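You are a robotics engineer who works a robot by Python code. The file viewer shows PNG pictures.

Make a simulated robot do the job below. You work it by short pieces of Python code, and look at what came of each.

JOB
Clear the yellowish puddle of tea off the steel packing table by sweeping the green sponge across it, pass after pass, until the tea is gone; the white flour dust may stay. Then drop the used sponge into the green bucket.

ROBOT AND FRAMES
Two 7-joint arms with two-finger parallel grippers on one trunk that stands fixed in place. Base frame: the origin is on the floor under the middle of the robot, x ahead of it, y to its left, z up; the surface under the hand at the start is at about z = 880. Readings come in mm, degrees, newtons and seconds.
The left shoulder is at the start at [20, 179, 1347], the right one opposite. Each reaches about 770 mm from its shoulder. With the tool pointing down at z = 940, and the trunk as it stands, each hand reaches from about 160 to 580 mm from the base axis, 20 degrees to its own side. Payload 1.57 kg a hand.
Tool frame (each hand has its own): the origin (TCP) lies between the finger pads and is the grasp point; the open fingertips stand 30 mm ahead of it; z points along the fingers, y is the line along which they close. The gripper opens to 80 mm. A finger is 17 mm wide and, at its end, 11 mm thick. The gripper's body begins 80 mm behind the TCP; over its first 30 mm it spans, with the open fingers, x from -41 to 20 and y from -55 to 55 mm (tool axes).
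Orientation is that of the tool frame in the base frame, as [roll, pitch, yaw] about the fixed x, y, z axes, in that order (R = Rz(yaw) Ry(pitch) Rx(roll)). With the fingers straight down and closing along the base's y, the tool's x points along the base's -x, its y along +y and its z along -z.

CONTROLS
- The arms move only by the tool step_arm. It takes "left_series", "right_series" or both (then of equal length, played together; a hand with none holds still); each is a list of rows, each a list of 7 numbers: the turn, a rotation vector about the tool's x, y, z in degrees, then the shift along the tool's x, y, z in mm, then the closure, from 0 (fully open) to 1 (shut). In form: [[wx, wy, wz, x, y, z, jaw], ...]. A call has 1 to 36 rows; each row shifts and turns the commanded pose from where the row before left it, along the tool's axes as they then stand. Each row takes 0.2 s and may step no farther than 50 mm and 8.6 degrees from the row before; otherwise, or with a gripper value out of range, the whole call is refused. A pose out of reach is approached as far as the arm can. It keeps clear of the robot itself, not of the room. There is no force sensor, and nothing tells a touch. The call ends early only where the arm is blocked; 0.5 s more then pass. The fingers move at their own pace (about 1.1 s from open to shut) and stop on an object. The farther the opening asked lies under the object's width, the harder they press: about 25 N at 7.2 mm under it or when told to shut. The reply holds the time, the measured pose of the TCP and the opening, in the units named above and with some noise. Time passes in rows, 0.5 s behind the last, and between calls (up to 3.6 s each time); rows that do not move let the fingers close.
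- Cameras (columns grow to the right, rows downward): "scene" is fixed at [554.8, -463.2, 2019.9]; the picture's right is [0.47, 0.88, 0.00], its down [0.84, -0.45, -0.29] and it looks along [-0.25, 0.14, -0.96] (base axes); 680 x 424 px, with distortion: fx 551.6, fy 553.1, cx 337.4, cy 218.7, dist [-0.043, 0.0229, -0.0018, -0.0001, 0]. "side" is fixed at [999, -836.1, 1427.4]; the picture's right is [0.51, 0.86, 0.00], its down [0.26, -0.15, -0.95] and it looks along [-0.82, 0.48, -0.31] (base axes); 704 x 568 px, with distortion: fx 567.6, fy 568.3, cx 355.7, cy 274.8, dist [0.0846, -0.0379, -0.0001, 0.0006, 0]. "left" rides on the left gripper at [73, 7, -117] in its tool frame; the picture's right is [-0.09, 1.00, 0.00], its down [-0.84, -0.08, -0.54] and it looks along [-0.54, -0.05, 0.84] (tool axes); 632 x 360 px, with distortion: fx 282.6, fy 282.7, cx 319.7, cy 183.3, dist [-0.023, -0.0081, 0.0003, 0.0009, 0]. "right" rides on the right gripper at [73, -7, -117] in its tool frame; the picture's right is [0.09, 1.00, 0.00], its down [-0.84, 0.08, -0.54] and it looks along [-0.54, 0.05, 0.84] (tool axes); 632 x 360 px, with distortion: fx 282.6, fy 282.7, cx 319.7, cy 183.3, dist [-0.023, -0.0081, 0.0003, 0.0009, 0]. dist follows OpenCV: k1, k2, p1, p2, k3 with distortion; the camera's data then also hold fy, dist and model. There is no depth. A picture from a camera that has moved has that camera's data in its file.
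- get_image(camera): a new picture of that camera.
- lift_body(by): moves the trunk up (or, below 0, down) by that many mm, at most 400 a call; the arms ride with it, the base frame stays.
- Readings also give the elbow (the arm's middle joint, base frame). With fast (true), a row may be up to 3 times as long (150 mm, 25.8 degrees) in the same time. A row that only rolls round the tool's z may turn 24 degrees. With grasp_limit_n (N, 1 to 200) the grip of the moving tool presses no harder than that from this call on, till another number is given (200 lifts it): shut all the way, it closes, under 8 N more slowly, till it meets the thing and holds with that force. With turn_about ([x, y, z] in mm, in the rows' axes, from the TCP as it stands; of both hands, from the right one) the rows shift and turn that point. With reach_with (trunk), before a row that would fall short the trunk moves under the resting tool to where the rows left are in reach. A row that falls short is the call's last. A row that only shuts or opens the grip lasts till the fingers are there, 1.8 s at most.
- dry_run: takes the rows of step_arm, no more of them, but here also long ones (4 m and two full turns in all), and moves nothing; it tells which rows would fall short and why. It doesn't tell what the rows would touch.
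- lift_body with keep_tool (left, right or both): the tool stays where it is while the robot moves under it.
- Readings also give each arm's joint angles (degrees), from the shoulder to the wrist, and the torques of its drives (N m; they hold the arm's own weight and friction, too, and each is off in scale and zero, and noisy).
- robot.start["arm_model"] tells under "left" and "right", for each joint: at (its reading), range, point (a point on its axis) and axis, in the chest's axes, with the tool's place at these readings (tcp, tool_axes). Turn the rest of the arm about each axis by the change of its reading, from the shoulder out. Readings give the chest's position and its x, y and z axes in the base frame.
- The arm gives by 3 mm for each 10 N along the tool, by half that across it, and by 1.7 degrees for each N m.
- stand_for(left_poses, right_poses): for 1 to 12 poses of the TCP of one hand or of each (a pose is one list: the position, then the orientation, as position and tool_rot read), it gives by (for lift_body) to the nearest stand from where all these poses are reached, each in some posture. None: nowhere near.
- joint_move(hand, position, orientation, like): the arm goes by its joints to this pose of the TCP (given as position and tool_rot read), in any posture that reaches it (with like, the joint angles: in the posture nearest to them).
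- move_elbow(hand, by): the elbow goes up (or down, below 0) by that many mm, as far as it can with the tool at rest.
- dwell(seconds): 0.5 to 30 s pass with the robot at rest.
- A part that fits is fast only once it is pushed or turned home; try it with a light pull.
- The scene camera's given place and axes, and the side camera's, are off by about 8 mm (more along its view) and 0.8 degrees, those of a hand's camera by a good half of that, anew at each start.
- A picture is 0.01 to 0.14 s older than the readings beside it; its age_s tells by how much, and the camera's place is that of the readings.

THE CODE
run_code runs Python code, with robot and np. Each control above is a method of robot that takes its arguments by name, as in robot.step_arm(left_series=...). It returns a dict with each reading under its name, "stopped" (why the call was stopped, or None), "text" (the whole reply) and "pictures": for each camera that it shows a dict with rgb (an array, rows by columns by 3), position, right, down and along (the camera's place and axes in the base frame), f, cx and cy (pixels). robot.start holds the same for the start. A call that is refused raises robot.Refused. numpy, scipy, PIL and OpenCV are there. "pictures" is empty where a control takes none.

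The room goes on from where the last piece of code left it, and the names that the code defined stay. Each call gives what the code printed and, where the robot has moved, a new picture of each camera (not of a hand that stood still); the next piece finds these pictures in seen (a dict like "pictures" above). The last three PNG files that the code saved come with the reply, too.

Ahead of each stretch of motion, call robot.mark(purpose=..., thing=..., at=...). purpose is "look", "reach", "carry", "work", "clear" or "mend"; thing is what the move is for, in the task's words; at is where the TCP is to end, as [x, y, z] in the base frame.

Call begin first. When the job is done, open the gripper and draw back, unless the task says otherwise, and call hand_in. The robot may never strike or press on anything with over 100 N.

Request:
begin()

```text
The code runs in /workdir/runs/start0.
t: 0.0
left_position: [401.6, -9.3, 1404.4]
left_tool_rot: [-180.0, 0.1, 179.9]
left_grip_width: 80.0
left_joint angles: [118.6, 8.4, -78.1, 65.1, -69.0, 115.2, -115.6]
left_joint torques: [12.64, 0.97, 2.54, -0.99, -0.24, 0.1, -0.02]
left_elbow: [272.6, 192.0, 1493.4]
right_position: [266.4, -299.8, 1337.0]
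right_tool_rot: [180.0, 0.0, -180.0]
right_grip_width: 80.2
right_joint angles: [1.7, 115.2, 25.8, 117.7, -54.4, 100.0, -143.5]
right_joint torques: [5.68, 7.96, 4.82, -2.39, 0.2, 0.06, -0.06]
right_elbow: [42.7, -437.6, 1483.8]
trunk travel left (down, up): [-400.0, 170.0]
chest position: [0.6, -1.5, 1346.0]
chest axes: [[1.0, 0.0, 0.0], [0.0, 1.0, 0.0], [0.0, 0.0, 1.0]]
at 0 s; pictures: scene, right, left, side
```

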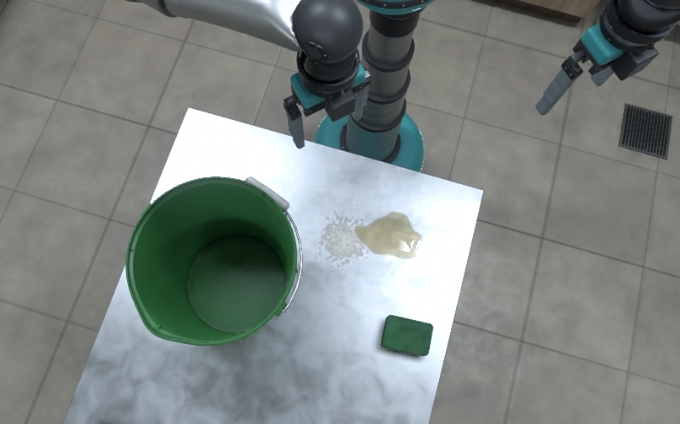

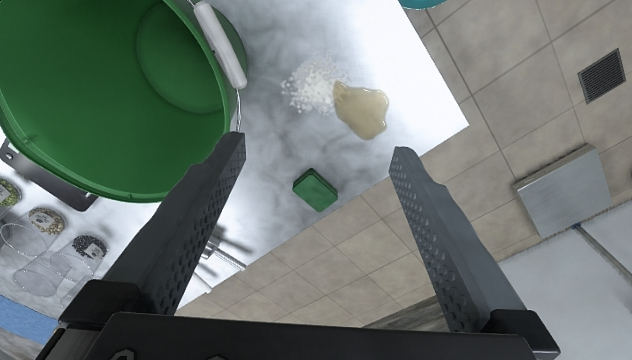

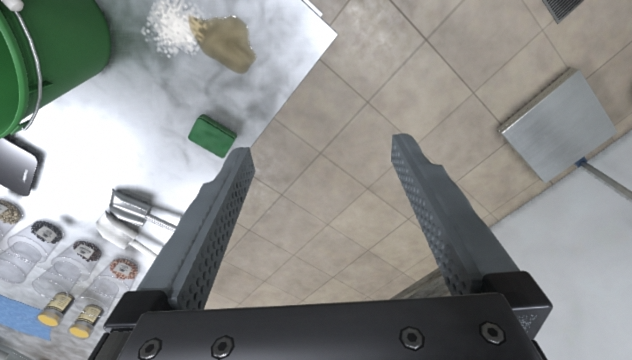

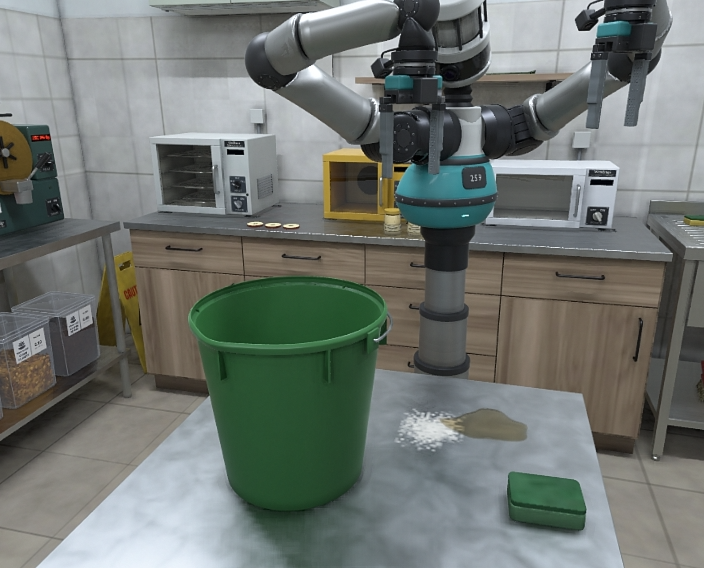

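```python
import cv2, json
from PIL import Image
S=robot.start
print(S.keys())
P=S['pictures']
for k,v in P.items():
    print(k,{a:(b if a!='rgb' else b.shape) for a,b in v.items()})
def crop(pic,box,scale,name):
    im=Image.fromarray(np.asarray(pic['rgb']).astype(np.uint8)).crop(box)
    im=im.resize((int(im.width*scale),int(im.height*scale)),Image.BICUBIC); im.save(name)
crop(P['scene'],(300,180,500,380),5,'a.png')
crop(P['side'],(380,380,620,560),5,'b.png')
crop(P['right'],(260,40,420,230),5,'c.png')
print(S['arm_model'])
```

```text
dict_keys(['stopped', 'text', 't', 'left_position', 'left_tool_rot', 'left_grip_width', 'left_joint angles', 'left_joint torques', 'left_elbow', 'right_position', 'right_tool_rot', 'right_grip_width', 'right_joint angles', 'right_joint torques', 'right_elbow', 'trunk travel left (down, up)', 'chest position', 'chest axes', 'pictures', 'arm_model'])
scene {'position': array([ 554.8, -463.2, 2019.9]), 'right': array([0.4747, 0.8801, 0.    ]), 'down': array([ 0.8434, -0.4549, -0.2858]), 'along': array([-0.2515,  0.1357, -0.9583]), 'f': 551.6, 'cx': 337.4, 'cy': 218.7, 'fy': 553.1, 'dist': array([-0.043 ,  0.0229, -0.0018, -0.0001,  0.    ]), 'model': 'radial', 'age_s': 0.1, 'rgb': (424, 680, 3)}
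right {'position': array([ 193.1, -307.4, 1453.4]), 'right': array([-9.210e-02,  9.958e-01, -3.000e-04]), 'down': array([0.8368, 0.0775, 0.5419]), 'along': array([ 0.5397,  0.0497, -0.8404]), 'f': 282.6, 'cx': 319.7, 'cy': 183.3, 'fy': 282.7, 'dist': array([-0.023 , -0.0081,  0.0003,  0.0009,  0.    ]), 'model': 'radial', 'age_s': 0.041, 'rgb': (360, 632, 3)}
left {'position': array([ 328.8,   -2.2, 1523. ]), 'right': array([9.140e-02, 9.958e-01, 1.000e-04]), 'down': array([ 0.8367, -0.0769,  0.5422]), 'along': array([ 0.54  , -0.0495, -0.8402]), 'f': 282.6, 'cx': 319.7, 'cy': 183.3, 'fy': 282.7, 'dist': array([-0.023 , -0.0081,  0.0003,  0.0009,  0.    ]), 'model': 'radial', 'age_s': 0.046, 'rgb': (360, 632, 3)}
side {'position': array([ 999. , -836.1, 1427.4]), 'right': array([0.5068, 0.8621, 0.    ]), 'down': array([ 0.2635, -0.1549, -0.9521]), 'along': array([-0.8208,  0.4825, -0.3056]), 'f': 567.6, 'cx': 355.7, 'cy': 274.8, 'fy': 568.3, 'dist': array([ 0.0846, -0.0379, -0.0001,  0.0006,  0.    ]), 'model': 'radial', 'age_s': 0.057, 'rgb': (568, 704, 3)}
{'left': {'at': [118.56, 8.41, -78.12, 65.08, -69.01, 115.16, -115.56], 'range': [[-66.0, 170.0], [-23.0, 147.0], [-147.0, 147.0], [2.0, 144.0], [-164.0, 164.0], [-115.0, 115.0], [-172.0, 172.0]], 'point': [[20.0, 113.2, 0.0], [20.0, 179.2, 0.0], [95.9, 192.0, 41.3], [273.8, 194.4, 144.8], [329.4, 139.5, 190.5], [400.8, -9.7, 268.2], [400.8, -9.7, 213.2]], 'axis': [[0.0, -1.0, 0.0], [-0.478, 0.0, 0.8783], [-0.8689, -0.1462, -0.4729], [0.4942, -0.2036, -0.8452], [-0.3909, 0.8163, -0.4252], [0.902, 0.4317, -0.0003], [0.0003, 0.0002, 1.0]], 'slides': [False, False, False, False, False, False, False], 'tcp': [400.8, -9.8, 58.2], 'tool_axes': [[-1.0, -0.0004, 0.0003], [-0.0004, 1.0, -0.0002], [-0.0003, -0.0002, -1.0]]}, 'right':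 {'at': [1.72, 115.25, 25.83, 117.72, -54.39, 100.04, -143.54], 'range': [[-66.0, 170.0], [-23.0, 147.0], [-147.0, 147.0], [2.0, 144.0], [-164.0, 164.0], [-115.0, 115.0], [-172.0, 172.0]], 'point': [[20.0, -113.2, 0.0], [20.0, -179.2, 0.0], [18.9, -258.2, 37.2], [41.4, -437.3, 136.1], [120.9, -407.2, 167.3], [265.6, -300.3, 199.2], [265.6, -300.3, 144.2]], 'axis': [[0.0, -1.0, 0.0], [-0.9995, 0.0, -0.03], [-0.0128, -0.9045, 0.4263], [-0.46, 0.3839, 0.8006], [0.7919, 0.5852, 0.1744], [-0.5943, 0.8042, 0.0001], [0.0, 0.0001, -1.0]], 'slides': [False, False, False, False, False, False, False], 'tcp': [265.6, -300.2, -10.8], 'tool_axes': [[-1.0, 0.0, 0.0], [0.0, 1.0, 0.0001], [0.0, 0.0001, -1.0]]}}
at 0 s; pictures: a.png, b.png, c.png
```

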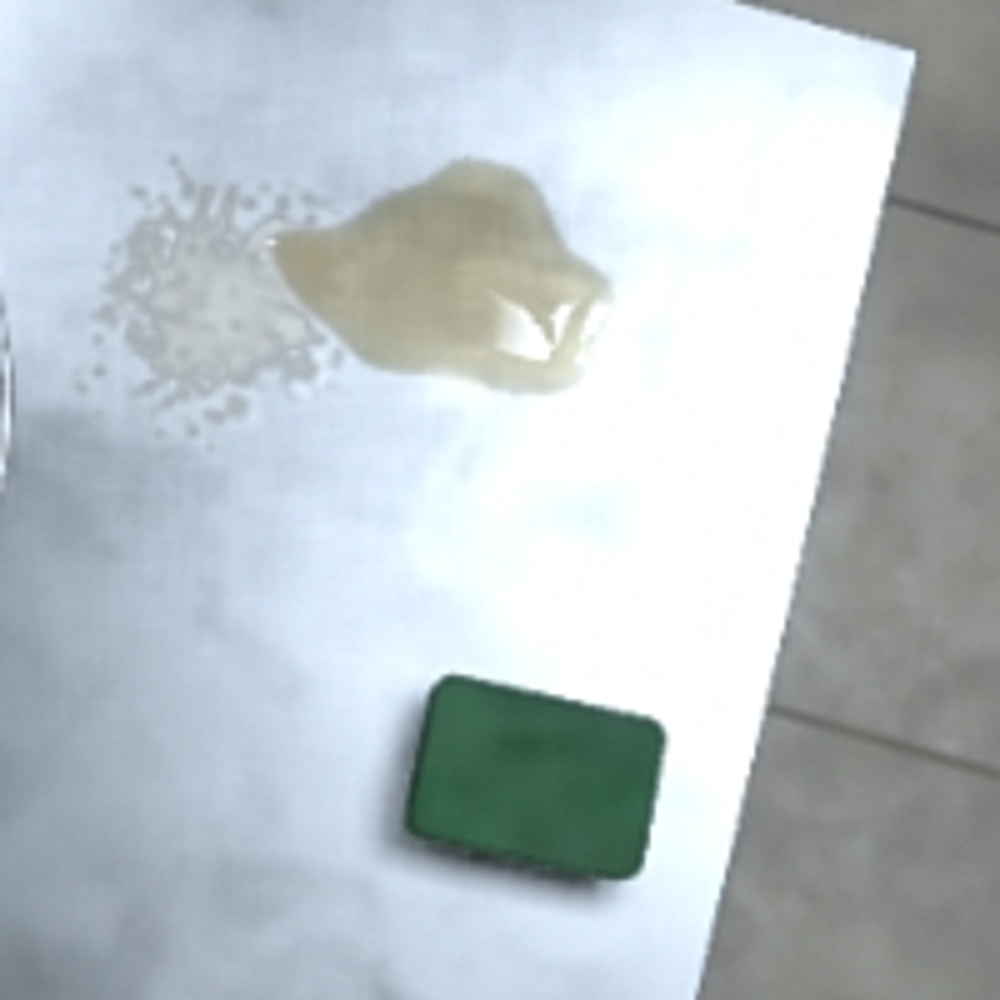

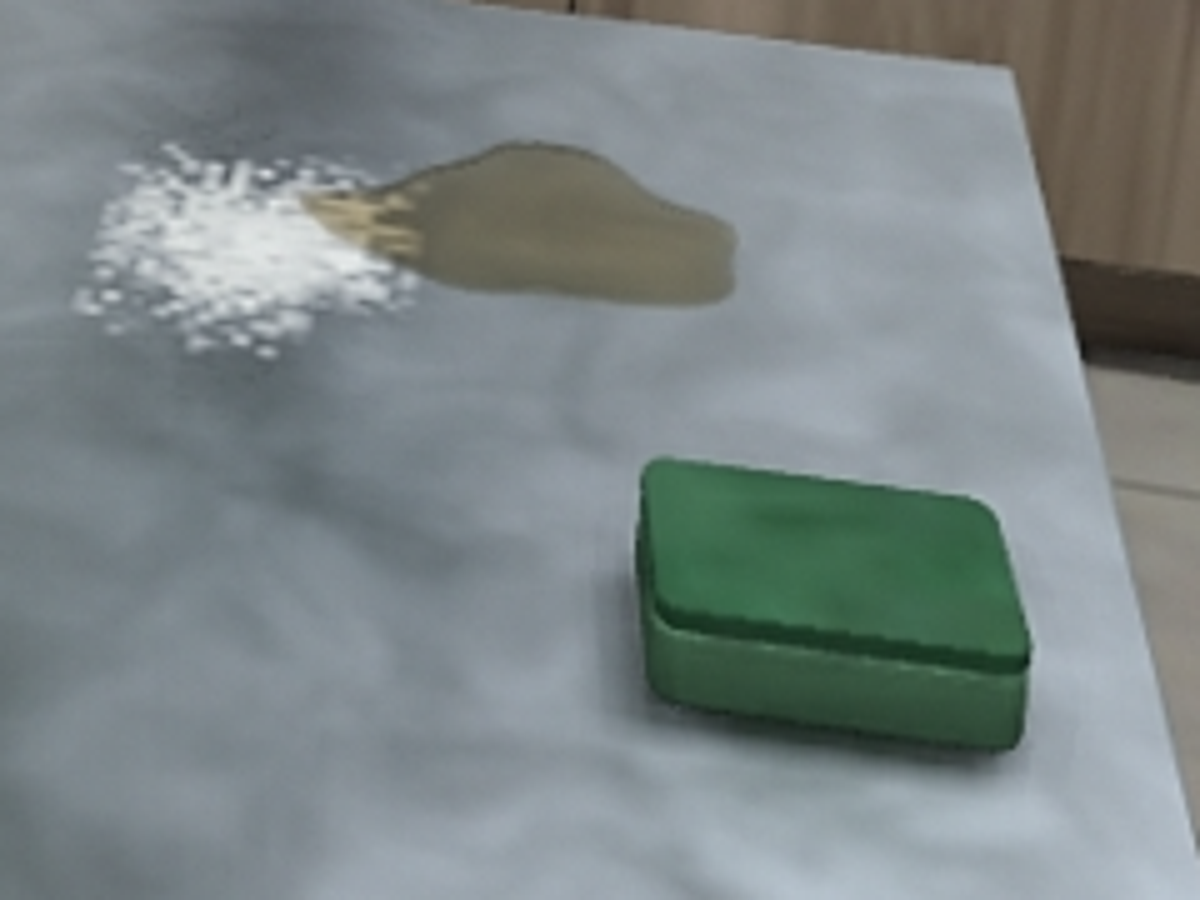

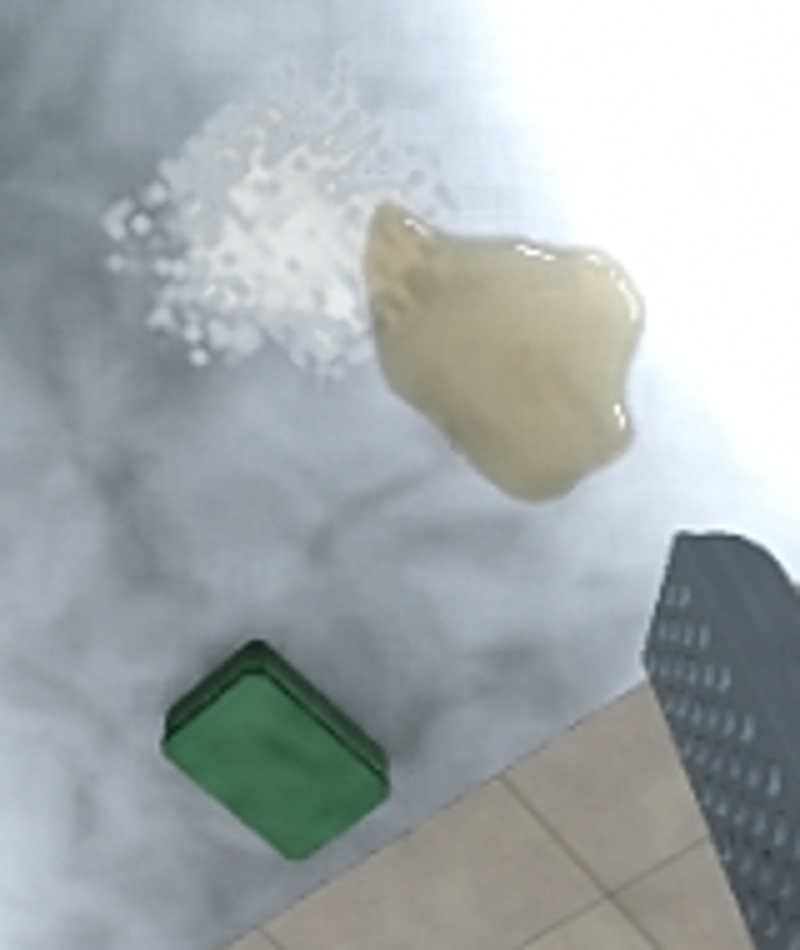

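```python
def K_(p): return np.array([[p['f'],0,p['cx']],[0,p.get('fy',p['f']),p['cy']],[0,0,1.]])
def R_(p): return np.array([p['right'],p['down'],p['along']],float)
def ray(p,uv):
    n=cv2.undistortPoints(np.array([[uv]],float),K_(p),np.array(p['dist'],float))[0,0]
    d=R_(p).T@np.array([n[0],n[1],1.]); return np.array(p['position'],float),d/np.linalg.norm(d)
def onz(p,uv,z):
    o,d=ray(p,uv); return o+d*(z-o[2])/d[2]
def proj(p,X):
    X=np.atleast_2d(np.array(X,float)); c=(X-np.array(p['position']))@R_(p).T
    return cv2.projectPoints(c,np.zeros(3),np.zeros(3),K_(p),np.array(p['dist'],float))[0][:,0]
def tri(obs):
    A=np.zeros((3,3));b=np.zeros(3);rs=[]
    for p,uv in obs:
        o,d=ray(p,uv);M=np.eye(3)-np.outer(d,d);A+=M;b+=M@o;rs.append((o,M))
    X=np.linalg.solve(A,b); return X.round(1),[round(float(np.linalg.norm(M@(X-o))),1) for o,M in rs]
np.set_printoptions(suppress=True,precision=1)
sc,sd,cr,cl=P['scene'],P['side'],P['right'],P['left']
# table corner
print('corner',tri([(sc,(300+915/5-.5,180+51/5-.5)),(sd,(380+1013/5-.5,380+69/5-.5)),(cr,(469,125)),(cl,(337.5,34.5))]))
for nm,p,uv in [('sc',sc,(482.5,189.7)),('sd',sd,(582.1,393.3)),('r',cr,(469,125)),('l',cl,(337.5,34.5))]:
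    print(nm,onz(p,uv,880))
print('tip puddle',tri([(sc,(300+272/5-.5,180+242/5-.5)),(sd,(380+302/5-.5,380+198/5-.5)),(cr,(260+385/5-.5,40+204/5-.5))]))
crop(P['left'],(130,0,350,180),5,'a.png')
crop(P['scene'],(110,150,330,370),4,'b.png')
crop(P['side'],(170,260,410,530),4,'c.png')
```

```text
corner (array([374.3,  21.1, 886.6]), [27.8, 8.4, 8.2, 14.1])
sc [348.8  10.2 880. ]
sd [378.8  26.  880. ]
r [383.6  31.5 880. ]
l [387.   28.7 880. ]
tip puddle (array([ 309. , -269.6,  884.5]), [20.7, 10.9, 10.9])
at 0 s; pictures: a.png, b.png, c.png
```

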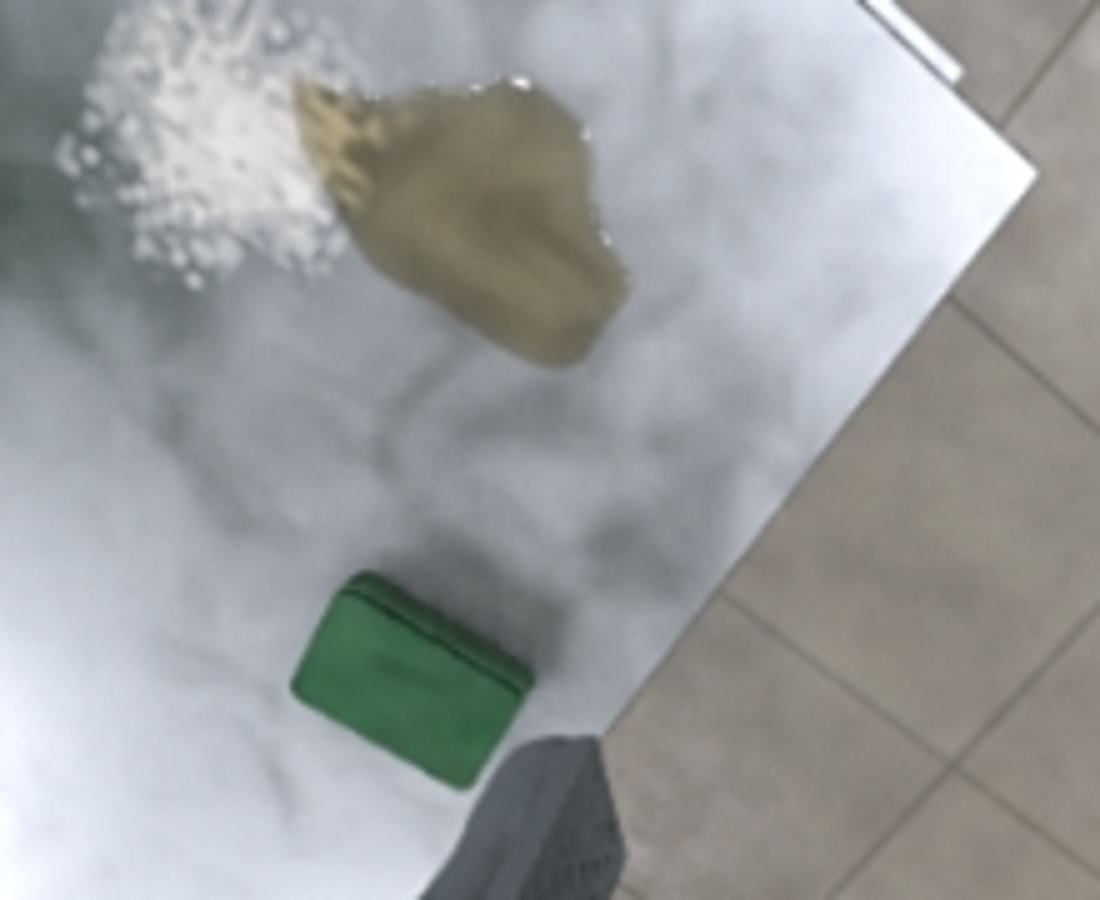

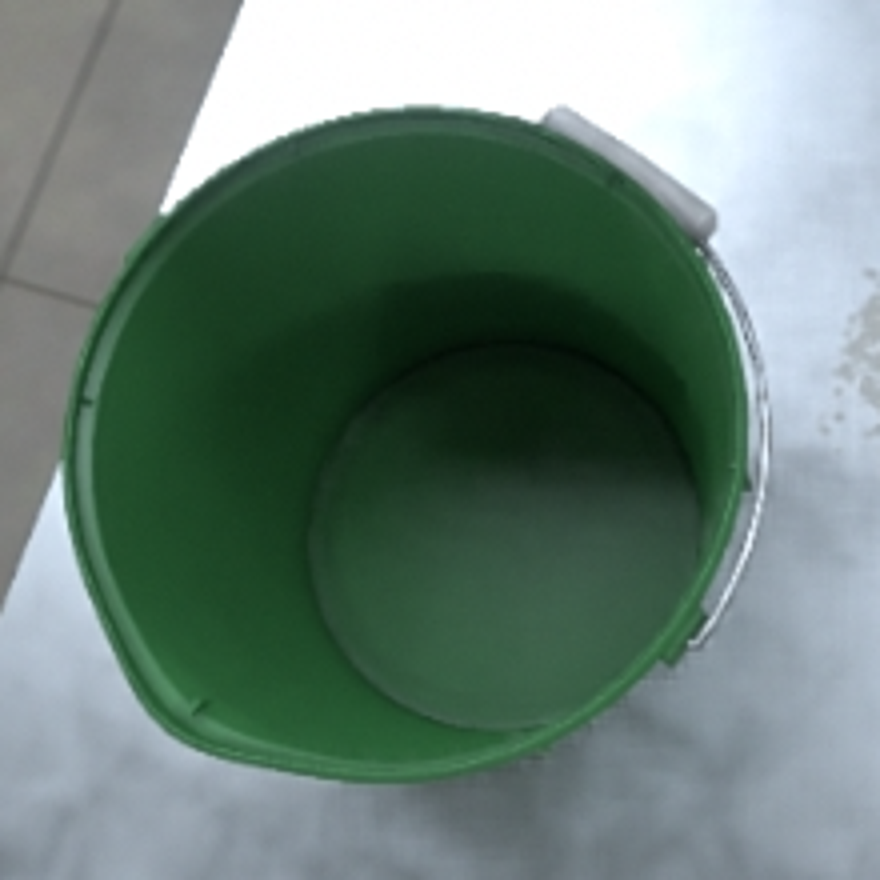

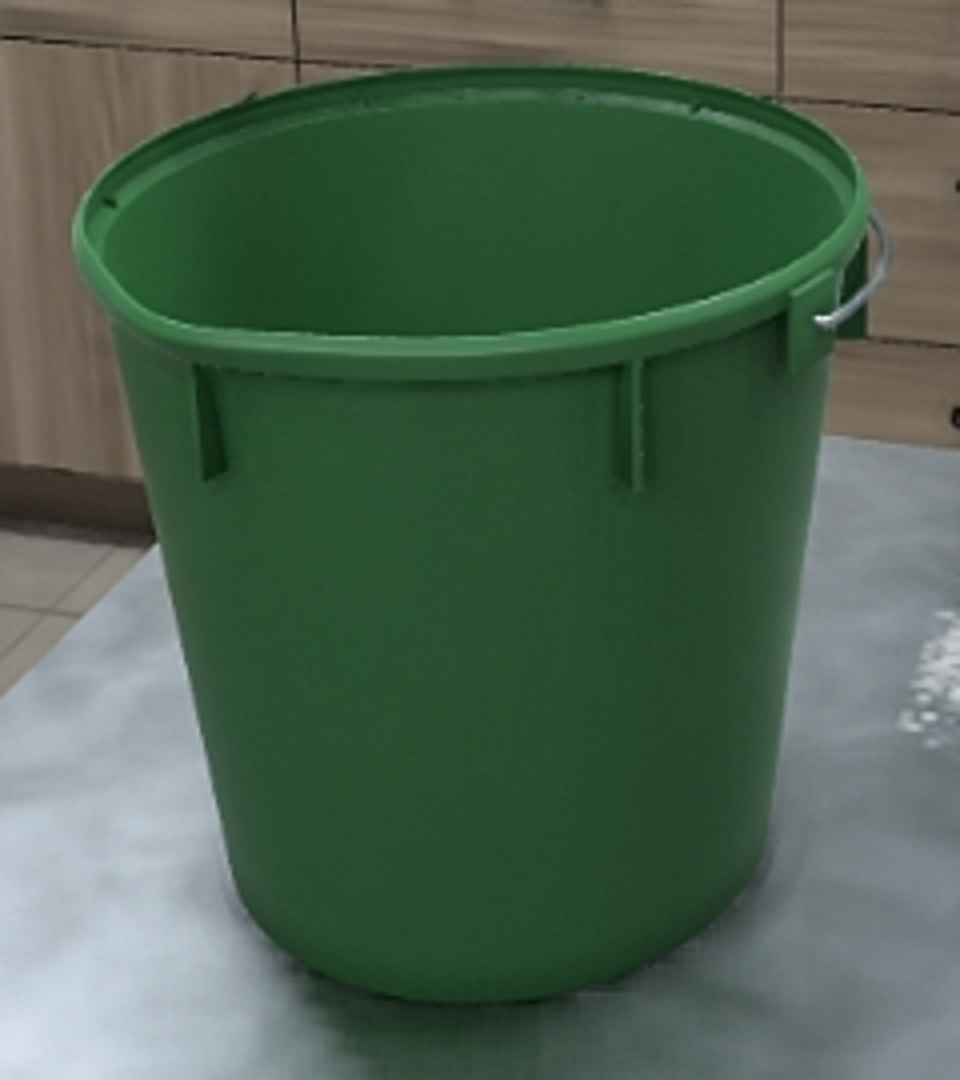

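```python
crop(P['scene'],(270,60,400,170),8,'a.png')
crop(P['side'],(360,60,470,190),8,'b.png')
crop(P['scene'],(520,20,660,130),8,'c.png')
```

```text
at 0 s; pictures: a.png, b.png, c.png
```

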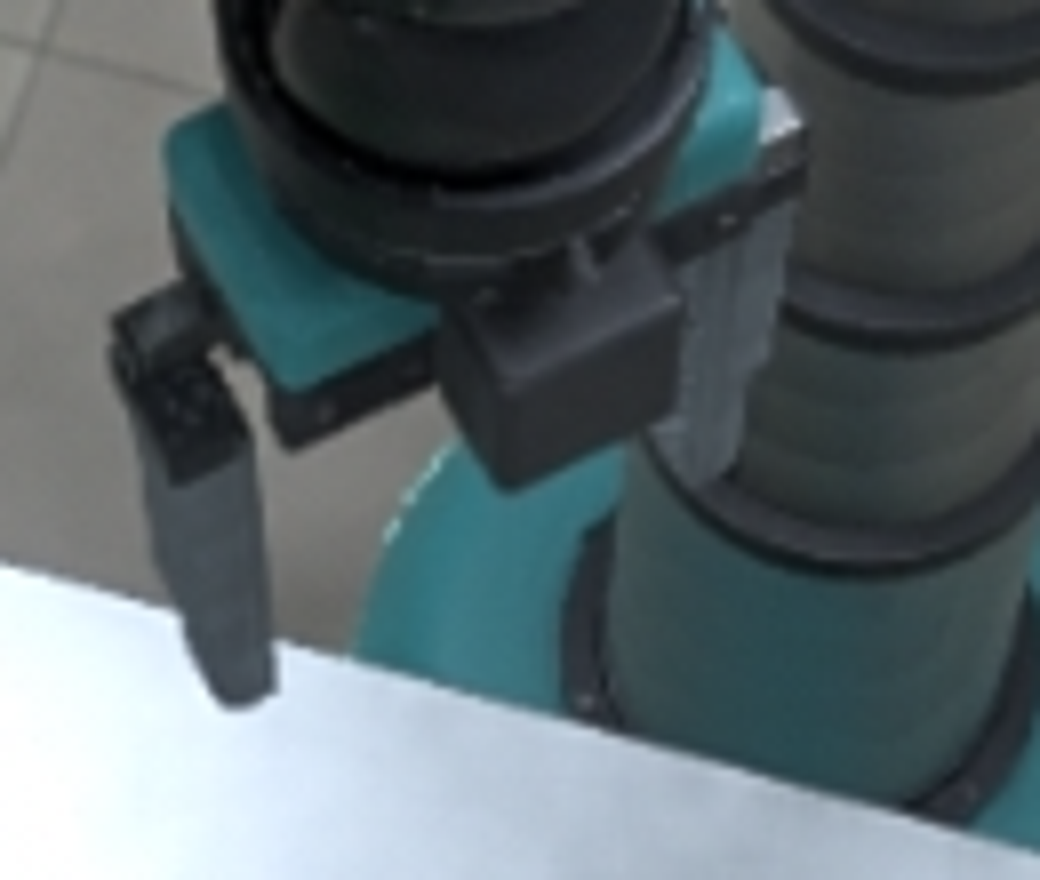

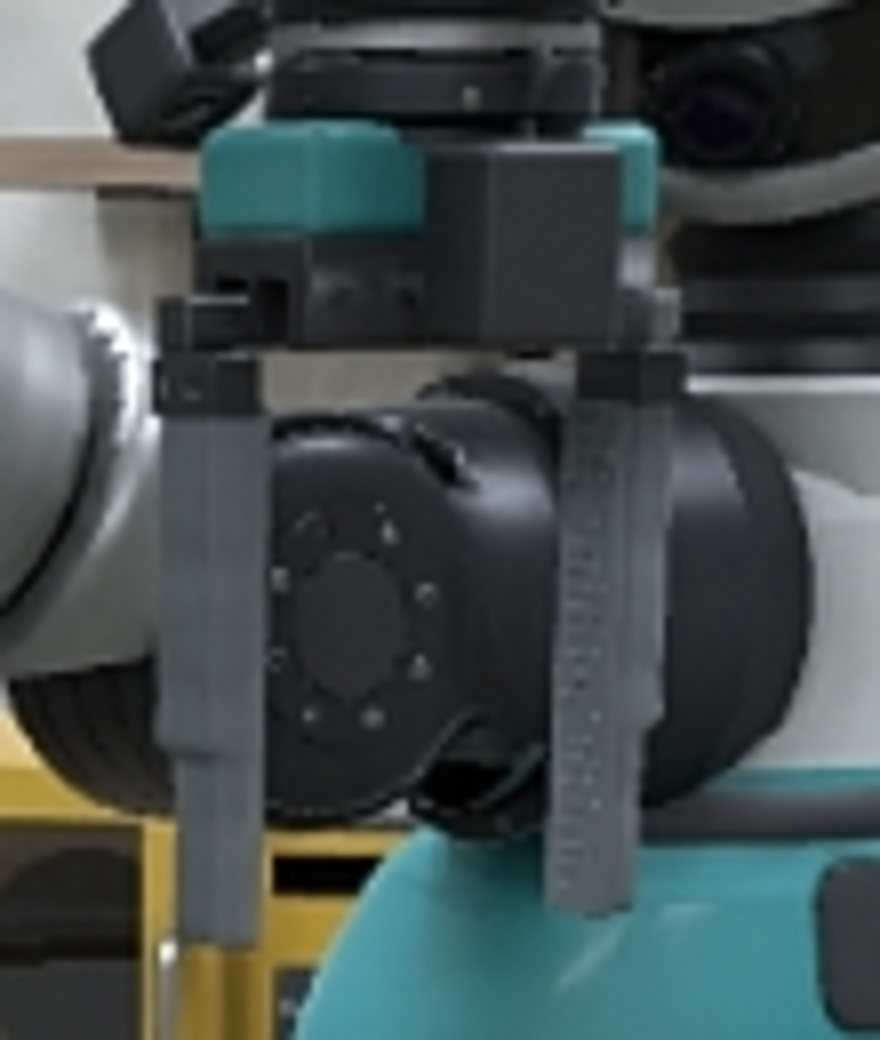

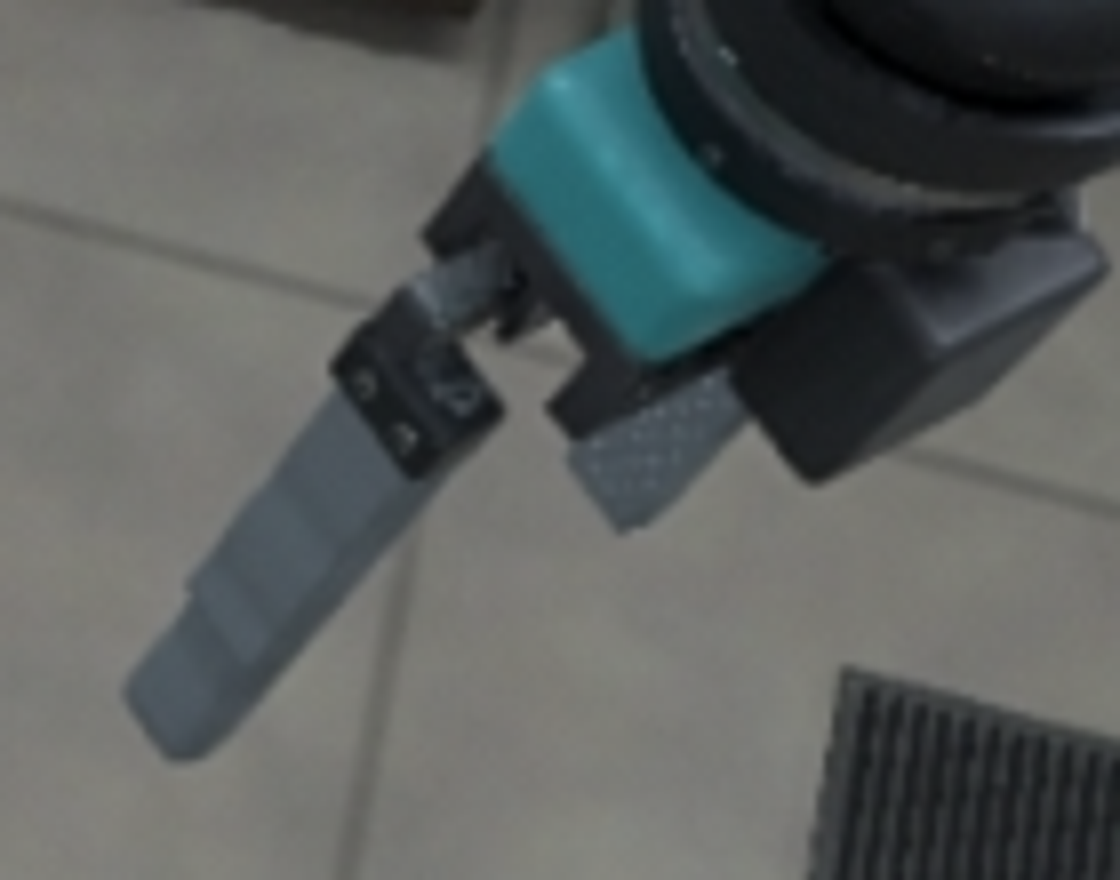

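```python
from scipy.spatial.transform import Rotation as Rot
from scipy.optimize import least_squares
def c2(o,s,x,y): return (o[0]+x/s-.5,o[1]+y/s-.5)
A=lambda x,y:c2((300,180),5,x,y); B=lambda x,y:c2((380,380),5,x,y); C=lambda x,y:c2((260,40),5,x,y); D=lambda x,y:c2((130,0),5,x,y)
feat={ # name: (obs, on table?)
 'corner':({'scene':A(915,51),'side':B(1013,69),'right':(469,125),'left':D(1039,174)},'t'),
 'tip':({'scene':A(272,242),'side':B(302,198),'right':C(385,204),'left':D(296,79)},'t'),
 's1':({'scene':A(436,669),'side':B(644,455),'right':C(256,665),'left':D(348,581)},'s'),
 's2':({'scene':A(671,719),'side':B(994,499),'right':C(392,789),'left':D(527,693)},'s'),
 's3':({'scene':A(640,886),'side':B(1036,662),'right':C(296,865),'left':D(465,795)},'s'),
 's4':({'scene':A(408,829),'side':B(657,610),'right':C(158,745),'left':D(287,692)},'s'),
 'fl1':({'scene':A(193,431),'side':B(196,344)},'t'),
 'fl2':({'side':B(266,352),'right':C(198,357),'left':D(193,281)},'t'),
}
feat.pop('fl1')
known=[('scene',c2((270,60),8,243,690),[266.4,-299.8-45.5,1307]),('scene',c2((270,60),8,695,462),[266.4,-299.8+45.5,1307]),
 ('side',c2((360,60),8,218,942),[266.4,-299.8-45.5,1307]),('side',c2((360,60),8,590,911),[266.4,-299.8+45.5,1307]),
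 ('scene',c2((520,20),8,175,718),[401.6,-9.3-45.5,1374.4]),('side',(591.5,128.5),[401.6,-9.3-45.5,1374.4]),('side',(630.5,125),[401.6,-9.3+45.5,1374.4])]
for c,uv,X in known: print(c,np.array(uv),proj(P[c],X))
cams=['scene','side','right','left']
def adj(p,d):
    q=dict(p); R=Rot.from_rotvec(np.radians(d[3:])).as_matrix()
    # corrections in the camera's own axes
    Rc=R_(p); q['position']=np.array(p['position'])+Rc.T@d[:3]
    Rn=R@Rc; q['right'],q['down'],q['along']=Rn; return q
names=list(feat)
X0=np.array([tri([(P[c],uv) for c,uv in feat[n][0].items()])[0] for n in names])
def res(x):
    d=x[:24].reshape(4,6); X=x[26:].reshape(-1,3); zt,zs=x[24:26]; r=[]
    Q={c:adj(P[c],d[i]) for i,c in enumerate(cams)}
    for i,c in enumerate(cams):
        k=1 if i<2 else .55
        r+=list(d[i,:3]/(np.array([5,5,9])*k))+list(d[i,3:]/(.55*k))
    for n,Xi in zip(names,X):
        for c,uv in feat[n][0].items(): r+=list((proj(Q[c],Xi)[0]-uv)/.6)
        r.append((Xi[2]-(zt if feat[n][1]=='t' else zs))/.5)
    for c,uv,Xk in known: r+=list((proj(Q[c],Xk)[0]-uv)/1.2)
    r.append((zt-880)/8)
    return np.array(r)
sol=least_squares(res,np.r_[np.zeros(24),880,910,X0.ravel()])
x=sol.x; dcam=dict(zip(cams,x[:24].reshape(4,6)))
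np.set_printoptions(precision=2)
print(dcam,x[24:26],sol.cost); 
for n,Xi in zip(names,x[26:].reshape(-1,3)): print(n,Xi)
print(res(x)[24:])
Q={c:adj(P[c],dcam[c]) for c in cams}
sp=x[26:].reshape(-1,3)[2:6]
print(sp.mean(0),[ (np.linalg.norm(sp[i]-sp[(i+1)%4]).round(1),np.degrees(np.arctan2(*(sp[(i+1)%4]-sp[i])[1::-1])).round(1)) for i in range(4)])
```

```text
scene [299.9 145.8] [[313.7 152. ]]
scene [356.4 117.2] [[370.4 123.8]]
side [386.8 177.2] [[389.4 174.2]]
side [433.2 173.4] [[436.6 170.1]]
scene [541.4 109.2] [[557.8 117.9]]
side [591.5 128.5] [[598.5 125.4]]
side [630.5 125. ] [[637.  123.1]]
{'scene': array([ 1.36,  0.74, -3.26,  0.7 , -1.32, -0.47]), 'side': array([ 1.71,  3.77, -9.46, -0.5 , -0.03, -0.49]), 'right': array([ 0.52, -0.93,  2.93, -0.06,  0.01,  0.08]), 'left': array([-0.9 , -1.22, -3.66, -0.16,  0.2 , -0.18])} [882.95 912.06] 17.17390387903635
corner [381.38  27.17 882.83]
tip [ 318.02 -263.57  882.9 ]
s1 [ 511.51 -296.72  912.04]
s2 [ 573.65 -227.16  912.11]
s3 [ 622.42 -271.06  912.13]
s4 [ 559.76 -340.03  911.97]
fl2 [ 385.04 -332.04  883.12]
[ 0.28  0.65 -0.09 -0.98 -0.53  0.01  0.32 -0.29 -0.24 -0.32 -0.62 -0.16
 -0.22 -0.26  0.11  0.41  0.52 -0.09  1.64  0.02 -0.36  0.37  0.78 -0.46
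 -1.77  0.19 -0.04 -0.68  0.42 -0.56  0.23  1.45  0.24  0.28  0.53  0.09
 -0.21 -0.48  0.44  0.09 -0.82 -0.24  0.27 -0.14  0.13  0.16  0.42  0.24
 -0.39 -0.59  0.39  0.03 -0.88 -0.18 -0.08  0.59  0.1  -0.2   0.23 -0.2
  0.35 -0.34 -0.62 -0.46 -0.51  0.05  0.43  0.12  0.01 -0.29  0.59  0.85
 -0.36  0.13  0.44  0.37]
[ 566.84 -283.74  912.06] [(np.float64(93.3), np.float64(48.2)), (np.float64(65.6), np.float64(-42.0)), (np.float64(93.2), np.float64(-132.3)), (np.float64(64.8), np.float64(138.1))]
at 0 s; pictures: none, as the robot has not moved
```

```python
def topview(p,z,xr=(150,750),yr=(-750,100),s=1.4):
    # picture: up = +x, left = +y
    xs=np.arange(xr[1],xr[0],-1/s); ys=np.arange(yr[1],yr[0],-1/s)
    Xg,Yg=np.meshgrid(xs,ys,indexing='ij')
    pts=np.c_[Xg.ravel(),Yg.ravel(),np.full(Xg.size,z)]
    uv=proj(p,pts).reshape(Xg.shape+(2,)).astype(np.float32)
    return cv2.remap(np.asarray(p['rgb']).astype(np.uint8),uv[...,0],uv[...,1],cv2.INTER_CUBIC)
def grid(im,xr,yr,s,step=50):
    im=im.copy()
    for xv in range(int(np.ceil(xr[0]/step)*step),int(xr[1]),step):
        r=int((xr[1]-xv)*s); cv2.line(im,(0,r),(im.shape[1],r),(255,0,0),1); cv2.putText(im,str(xv),(2,r-2),0,.45,(255,0,0),1)
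    for yv in range(int(np.ceil(yr[0]/step)*step),int(yr[1]),step):
        c=int((yr[1]-yv)*s); cv2.line(im,(c,0),(c,im.shape[0]),(255,0,0),1); cv2.putText(im,str(yv),(c+2,12),0,.45,(255,0,0),1)
    return im
xr,yr=(150,750),(-750,100)
Image.fromarray(grid(topview(Q['scene'],882.5,xr,yr),xr,yr,1.4)).save('a.png')
xr,yr=(250,500),(-370,-80)
Image.fromarray(np.hstack([grid(topview(Q[c],882.5,xr,yr,2.4),xr,yr,2.4) for c in ['side','left']])).save('b.png')
# bucket rim
E=lambda x,y:c2((110,150),4,x,y); F=lambda x,y:c2((170,260),4,x,y)
rim_sc=[E(*q) for q in [(430,106),(300,128),(190,193),(100,315),(66,440),(400,783),(520,758),(620,692),(700,608),(748,450),(728,310),(640,180),(520,118)]]
rim_sd=[F(*q) for q in [(520,66),(400,70),(280,98),(160,142),(640,73),(760,104),(840,148),(868,200),(74,240)]]
def rr(x):
    r=[]
    for p,pts in((Q['scene'],rim_sc),(Q['side'],rim_sd)):
        for uv in pts:
            X=onz(p,uv,x[2]); r.append(np.hypot(X[0]-x[0],X[1]-x[1])-x[3])
    return r
s=least_squares(rr,[350,-550,1150,130]); print(s.x,np.round(s.fun,1))
print('handle',[onz(Q['scene'],E(*q),s.x[2]-25) for q in [(555,112),(712,222),(768,420)]])
print('spout',onz(Q['scene'],E(175,735),s.x[2]))
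print('bottom',[onz(Q['scene'],E(*q),885) for q in [(308,535),(510,340),(700,520),(490,730)]])
```

```text
[ 304.27 -535.52 1144.68  138.46] [ 0.3  0.7  0.6 -0.7 -0.2  1.7  1.6 -0.7  1.4 -0.3 -0.3  1.3  0.8  2.1
  6.  -3.4 -4.3  1.1 -4.7 -3.6  0.5  0.2]
handle [array([ 201.43, -421.07, 1119.68]), array([ 278.34, -384.62, 1119.68]), array([ 366.02, -404.39, 1119.68])]
spout [ 370.27 -668.33 1144.68]
bottom [array([ 255.06, -626.68,  885.  ]), array([ 212.23, -488.68,  885.  ]), array([ 346.06, -445.15,  885.  ]), array([ 389.67, -588.22,  885.  ])]
at 0 s; pictures: a.png, b.png
```

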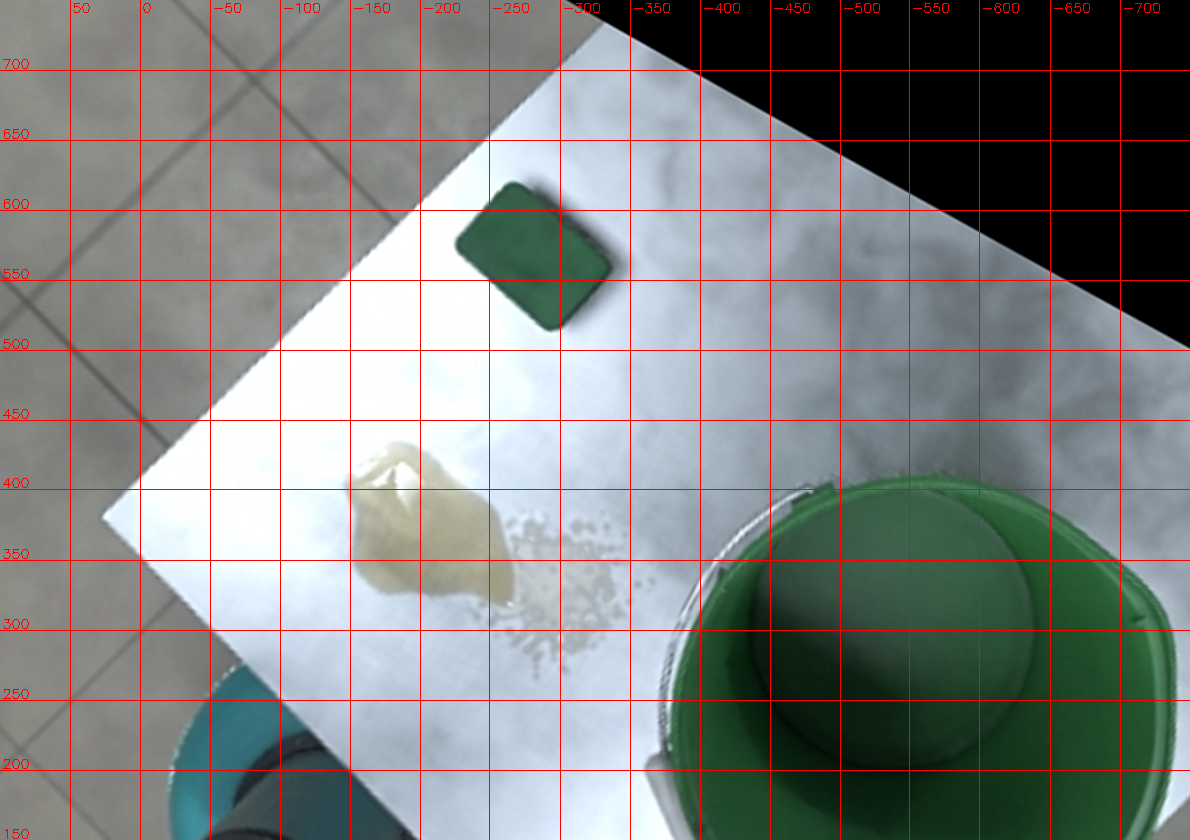

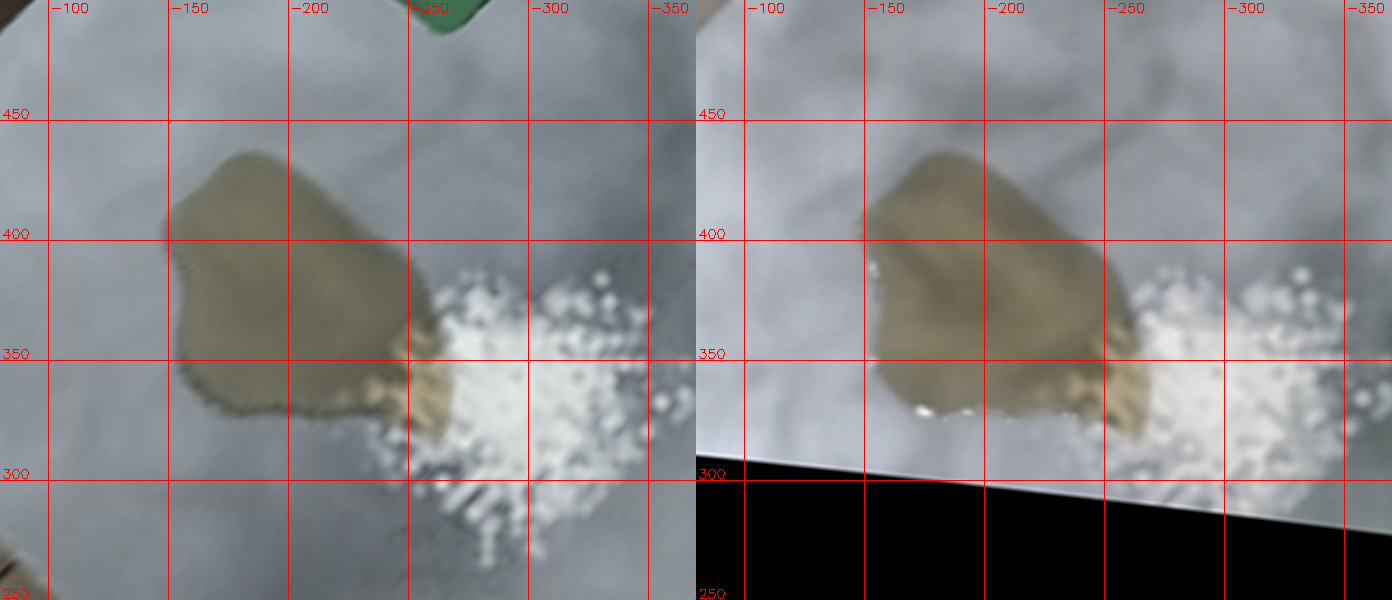

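```python
def Rdown(a):  # tool down, tool x heading a (deg)
    return Rot.from_euler('xyz',[180,0,a],degrees=True).as_matrix()
def pose(p,a): return [float(v) for v in p]+[180,0,float(a)]
for a in (48,-132):
    print(a,robot.stand_for(right_poses=[pose([567,-284,921],a),pose([567,-284,990],a)])['text'])
    print(a,robot.stand_for(right_poses=[pose([567,-284,921],a),pose([567,-284,990],a),pose([330,-240,918],a),pose([430,-160,918],a),pose([303,-536,1200],a)])['text'])
def rows_between(p0,R0,p1,R1,n,jaw):
    rows=[];rv=Rot.from_matrix(R0.T@R1).as_rotvec();R=R0
    for i in range(n):
        d=R.T@(np.array(p1)-np.array(p0))/n
        rows.append([*np.degrees(rv/n),*d,jaw]); R=R@Rot.from_rotvec(rv/n).as_matrix()
    return [[float(v) for v in r] for r in rows]
p0=np.array(S['right_position']);R0=Rot.from_euler('xyz',S['right_tool_rot'],degrees=True).as_matrix()
for a in (48,-132):
    r=robot.dry_run(right_series=rows_between(p0,R0,[567,-284,1050],Rdown(a),16,0)+rows_between([567,-284,1050],Rdown(a),[567,-284,921],Rdown(a),6,0))
    print(a,r)
```

```text
48 by: None
48 by: None
-132 by: None
-132 by: None
48 {'stopped': None, 'text': 'right hand would fall short: row 13, 14, 15, 16, 17, 18, 19, 20, 21, 22 (row 13: joint 1, 2 at its end (1 is at the shoulder); short by 6.0 mm and 2.0 degrees; the last pose is in reach with the trunk moved by -150.0 mm; with reach_with the robot looks for a place from which the rows are in reach)', 'right hand would fall short': 'row 13, 14, 15, 16, 17, 18, 19, 20, 21, 22 (row 13: joint 1, 2 at its end (1 is at the shoulder); short by 6.0 mm and 2.0 degrees; the last pose is in reach with the trunk moved by -150.0 mm; with reach_with the robot looks for a place from which the rows are in reach)', 'pictures': {}}
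-132 {'stopped': None, 'text': 'right hand would fall short: row 9, 10, 11, 12, 13, 14, 15, 16, 22 (row 9: joint 1, 7 at its end (1 is at the shoulder); short by 10.0 mm and 1.0 degrees; the last pose is in reach with the trunk moved by -150.0 mm; with reach_with the robot looks for a place from which the rows are in reach)', 'right hand would fall short': 'row 9, 10, 11, 12, 13, 14, 15, 16, 22 (row 9: joint 1, 7 at its end (1 is at the shoulder); short by 10.0 mm and 1.0 degrees; the last pose is in reach with the trunk moved by -150.0 mm; with reach_with the robot looks for a place from which the rows are in reach)', 'pictures': {}}
at 0 s; pictures: scene, side
```

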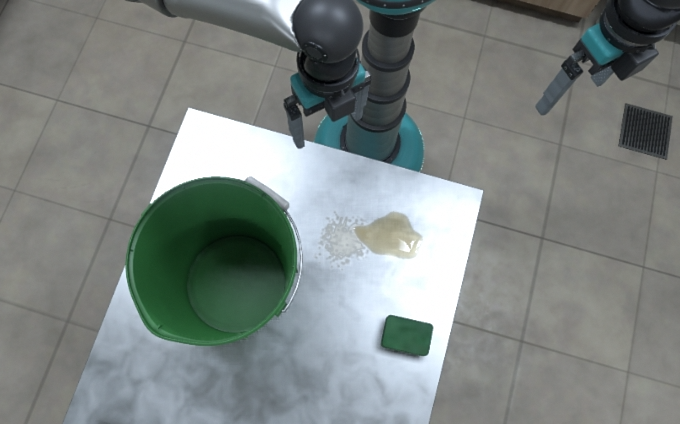

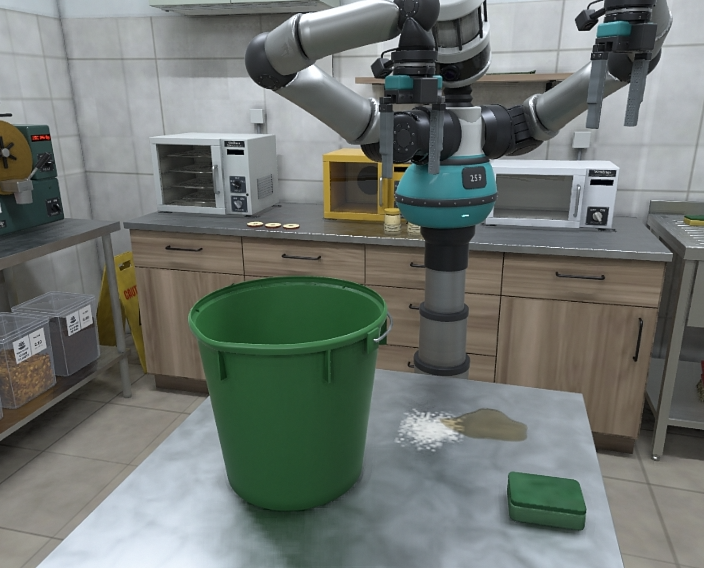

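```python
M=S['arm_model']['right']
q0=np.array(M['at']);rng=np.array(M['range']);PT=np.array(M['point']);AX=np.array(M['axis']);AX/=np.linalg.norm(AX,axis=1)[:,None]
def fk(q,chest):
    R=np.eye(3);t=np.zeros(3);pts=[]
    for i in range(7):
        pts.append(R@PT[i]+t+chest)
        Ri=Rot.from_rotvec(AX[i]*np.radians(q[i]-q0[i])).as_matrix()
        t=t+R@(PT[i]-Ri@PT[i]);R=R@Ri
    return R@np.array(M['tcp'])+t+chest,R@np.array(M['tool_axes']).T,np.array(pts)
def ik(p,R,chest,qi,w=0.002):
    def f(q):
        pp,RR,_=fk(q,chest)
        return np.r_[pp-p,np.degrees(Rot.from_matrix(RR.T@R).as_rotvec())*4,w*(q-qi)]
    s=least_squares(f,np.clip(qi,rng[:,0]+1.1,rng[:,1]-1.1),bounds=(rng[:,0]+1,rng[:,1]-1))
    return s.x,np.linalg.norm(s.fun[:6])
def Rlean(a,lean,head=None):
    # tool x heading a; fingers lean by 'lean' toward heading 'head' (default a)
    head=a if head is None else head
    h=np.radians(head); ax=np.array([np.sin(h),-np.cos(h),0])
    return Rot.from_rotvec(ax*np.radians(lean)).as_matrix()@Rdown(a)
print(Rlean(48,20)[:,2])
def follow(p0,R0,p1,R1,q,chest,n=12):
    rv=Rot.from_matrix(R0.T@R1).as_rotvec();out=[]
    for i in range(1,n+1):
        q,e=ik(p0+(np.array(p1)-p0)*i/n,R0@Rot.from_rotvec(rv*i/n).as_matrix(),chest,q); out.append((q,e))
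    return out
np.set_printoptions(precision=0)
for dz in (-60,-100,-150):
  ch=np.array([0.6,-1.5,1346+dz])
  for a in (48,-132):
    for lean in (15,25):
        R1=Rlean(a,lean,48); p1=np.array([567,-284,921.])-0*R1[:,2]
        o=follow(p0+[0,0,dz],R0,p1,R1,q0,ch)
        print(dz,a,lean,o[-1][0],round(max(e for _,e in o),1),round(o[-1][1],1),fk(o[-1][0],ch)[2][3])
```

```text
[ 0.23  0.25 -0.94]
-60 48 15 [-65. 146.  14.  81. -27.  22. -51.] 86.4 86.4 [ 255. -338. 1365.]
-60 48 25 [-65. 146.  10.  82.   3.  17. -79.] 80.8 80.8 [ 254. -339. 1364.]
-60 -132 15 [ -65.  146.   15.   91.  -86.   11. -171.] 100.1 100.1 [ 255. -337. 1365.]
-60 -132 25 [ -65.  146.   11.   91.  -85.    1. -171.] 93.3 93.3 [ 254. -339. 1364.]
-100 48 15 [-65. 146.  17.  77. -28.  28. -50.] 62.0 62.0 [ 255. -337. 1326.]
-100 48 25 [-65. 146.  13.  77.  -3.  23. -74.] 54.5 54.5 [ 254. -338. 1324.]
-100 -132 15 [ -65.  146.   19.   90.  -85.   16. -171.] 87.6 87.6 [ 255. -336. 1326.]
-100 -132 25 [ -65.  146.   14.   90.  -85.    3. -171.] 79.8 79.8 [ 254. -338. 1325.]
-150 48 15 [-65. 146.  22.  70. -31.  39. -49.] 36.7 36.7 [ 256. -335. 1277.]
-150 48 25 [-65. 146.  17.  70.  -9.  33. -68.] 26.7 26.7 [ 255. -337. 1275.]
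-150 -132 15 [ -65.  143.   28.   88.  -86.   27. -171.] 85.8 85.8 [ 250. -344. 1275.]
-150 -132 25 [ -65.  140.   25.   90.  -89.   15. -171.] 79.1 79.1 [ 241. -358. 1270.]
at 0 s; pictures: none, as the robot has not moved
```

```python
rs=np.random.RandomState(0)
def sols(p,R,ch,n=25):
    out=[]
    for k in range(n):
        qi=rng[:,0]+rs.rand(7)*(rng[:,1]-rng[:,0])
        q,e=ik(np.array(p,float),R,ch,qi,w=0.0005)
        if e<.5: out.append(q)
    return sorted(out,key=lambda q:fk(q,ch)[2][3][2])
for dz in (-100,):
  ch=np.array([0.6,-1.5,1346+dz])
  for a in (48,-132):
    print('grasp',dz,a)
    for q in sols([567,-284,921],Rlean(a,20,48),ch,30): print(q,fk(q,ch)[2][3])
```

```text
grasp -100 48
[  53.   23.  -11.   46. -141.   87.  -56.] [ 254. -287. 1105.]
[ 59.   2.  45.  46. 163.  92. -79.] [ 281. -209. 1116.]
[ 61.  35. -50.  46.  72. -75. 133.] [ 250. -329. 1140.]
[  61.   35.  -50.   46. -107.   75.  -47.] [ 250. -329. 1140.]
[ 67.  -3.  67.  46. -39. -87.  93.] [ 293. -190. 1141.]
[ 67.  -4.  68.  46. 140.  87. -88.] [ 294. -189. 1143.]
[ 68.  -4.  71.  46. -42. -86.  92.] [ 295. -188. 1146.]
[  63.   36.  -56.   46. -103.   72.  -46.] [ 250. -333. 1147.]
[ 64.  36. -59.  46.  80. -71. 134.] [ 251. -334. 1150.]
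[ 73.  -5.  83.  46. 126.  82. -92.] [ 301. -184. 1164.]
[ 68.  38. -71.  46. -91.  67. -46.] [ 253. -339. 1164.]
[ 78.  -5.  95.  46. 115.  78. -94.] [ 306. -183. 1180.]
[ 78.  -5.  97.  46. -67. -77.  85.] [ 307. -184. 1184.]
[ 79.  -5. 100.  46. -69. -76.  85.] [ 307. -184. 1187.]
[  80.   39. -101.   46.  -68.   58.  -48.] [ 261. -341. 1198.]
[  81.   39. -103.   46.  -67.   57.  -48.] [ 261. -341. 1200.]
[  81.   38. -104.   46.  -65.   57.  -48.] [ 262. -340. 1202.]
[  83.   38. -108.   46.  118.  -56.  131.] [ 263. -339. 1206.]
[  85.   38. -113.   46.  -58.   54.  -50.] [ 265. -337. 1212.]
[ 87.  -2. 120.  46.  92.  67. -97.] [ 311. -195. 1217.]
[  93.    3.  140.   46. -108.  -59.   84.] [ 311. -214. 1240.]
grasp -100 -132
[ 55.   8.  25.  46.   3. -93. -70.] [ 269. -235. 1102.]
[ 53.  22.  -9.  46.  38. -87. -56.] [ 254. -286. 1104.]
[  54.   25.  -18.   46. -134.   85.  127.] [ 252. -297. 1110.]
[ 55.  28. -25.  46.  51. -83. -52.] [ 251. -305. 1115.]
[ 59.   2.  45.  46. 163.  92. 101.] [ 281. -209. 1116.]
[  61.   35.  -51.   46. -107.   74.  133.] [ 250. -329. 1141.]
[ 63.  36. -55.  46.  76. -73. -46.] [ 250. -332. 1146.]
[ 63.  36. -55.  46.  77. -73. -46.] [ 250. -332. 1146.]
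[ 74.  -5.  85.  46. 124.  81.  88.] [ 302. -184. 1166.]
[ 77.  -5.  94.  46. 116.  78.  86.] [ 305. -184. 1179.]
[ 82.  -4. 106.  46. 105.  73.  84.] [ 309. -187. 1197.]
[  88.   36. -124.   46.  -48.   51.  127.] [ 270. -332. 1222.]
[  92.   34. -135.   46.  144.  -49.  -56.] [ 275. -325. 1233.]
[ 93.   3. 140.  46.  71.  59.  84.] [ 311. -215. 1240.]
[ 94.   4. 142.  46.  70.  58.  85.] [ 311. -217. 1242.]
[  95.   31. -146.   46.  -23.   46.  119.] [ 280. -315. 1243.]
[  95.   31. -146.   46.  -23.   46.  119.] [ 280. -315. 1243.]
[ 95.   5. 146.  46.  65.  57.  86.] [ 310. -222. 1246.]
at 0 s; pictures: none, as the robot has not moved
```

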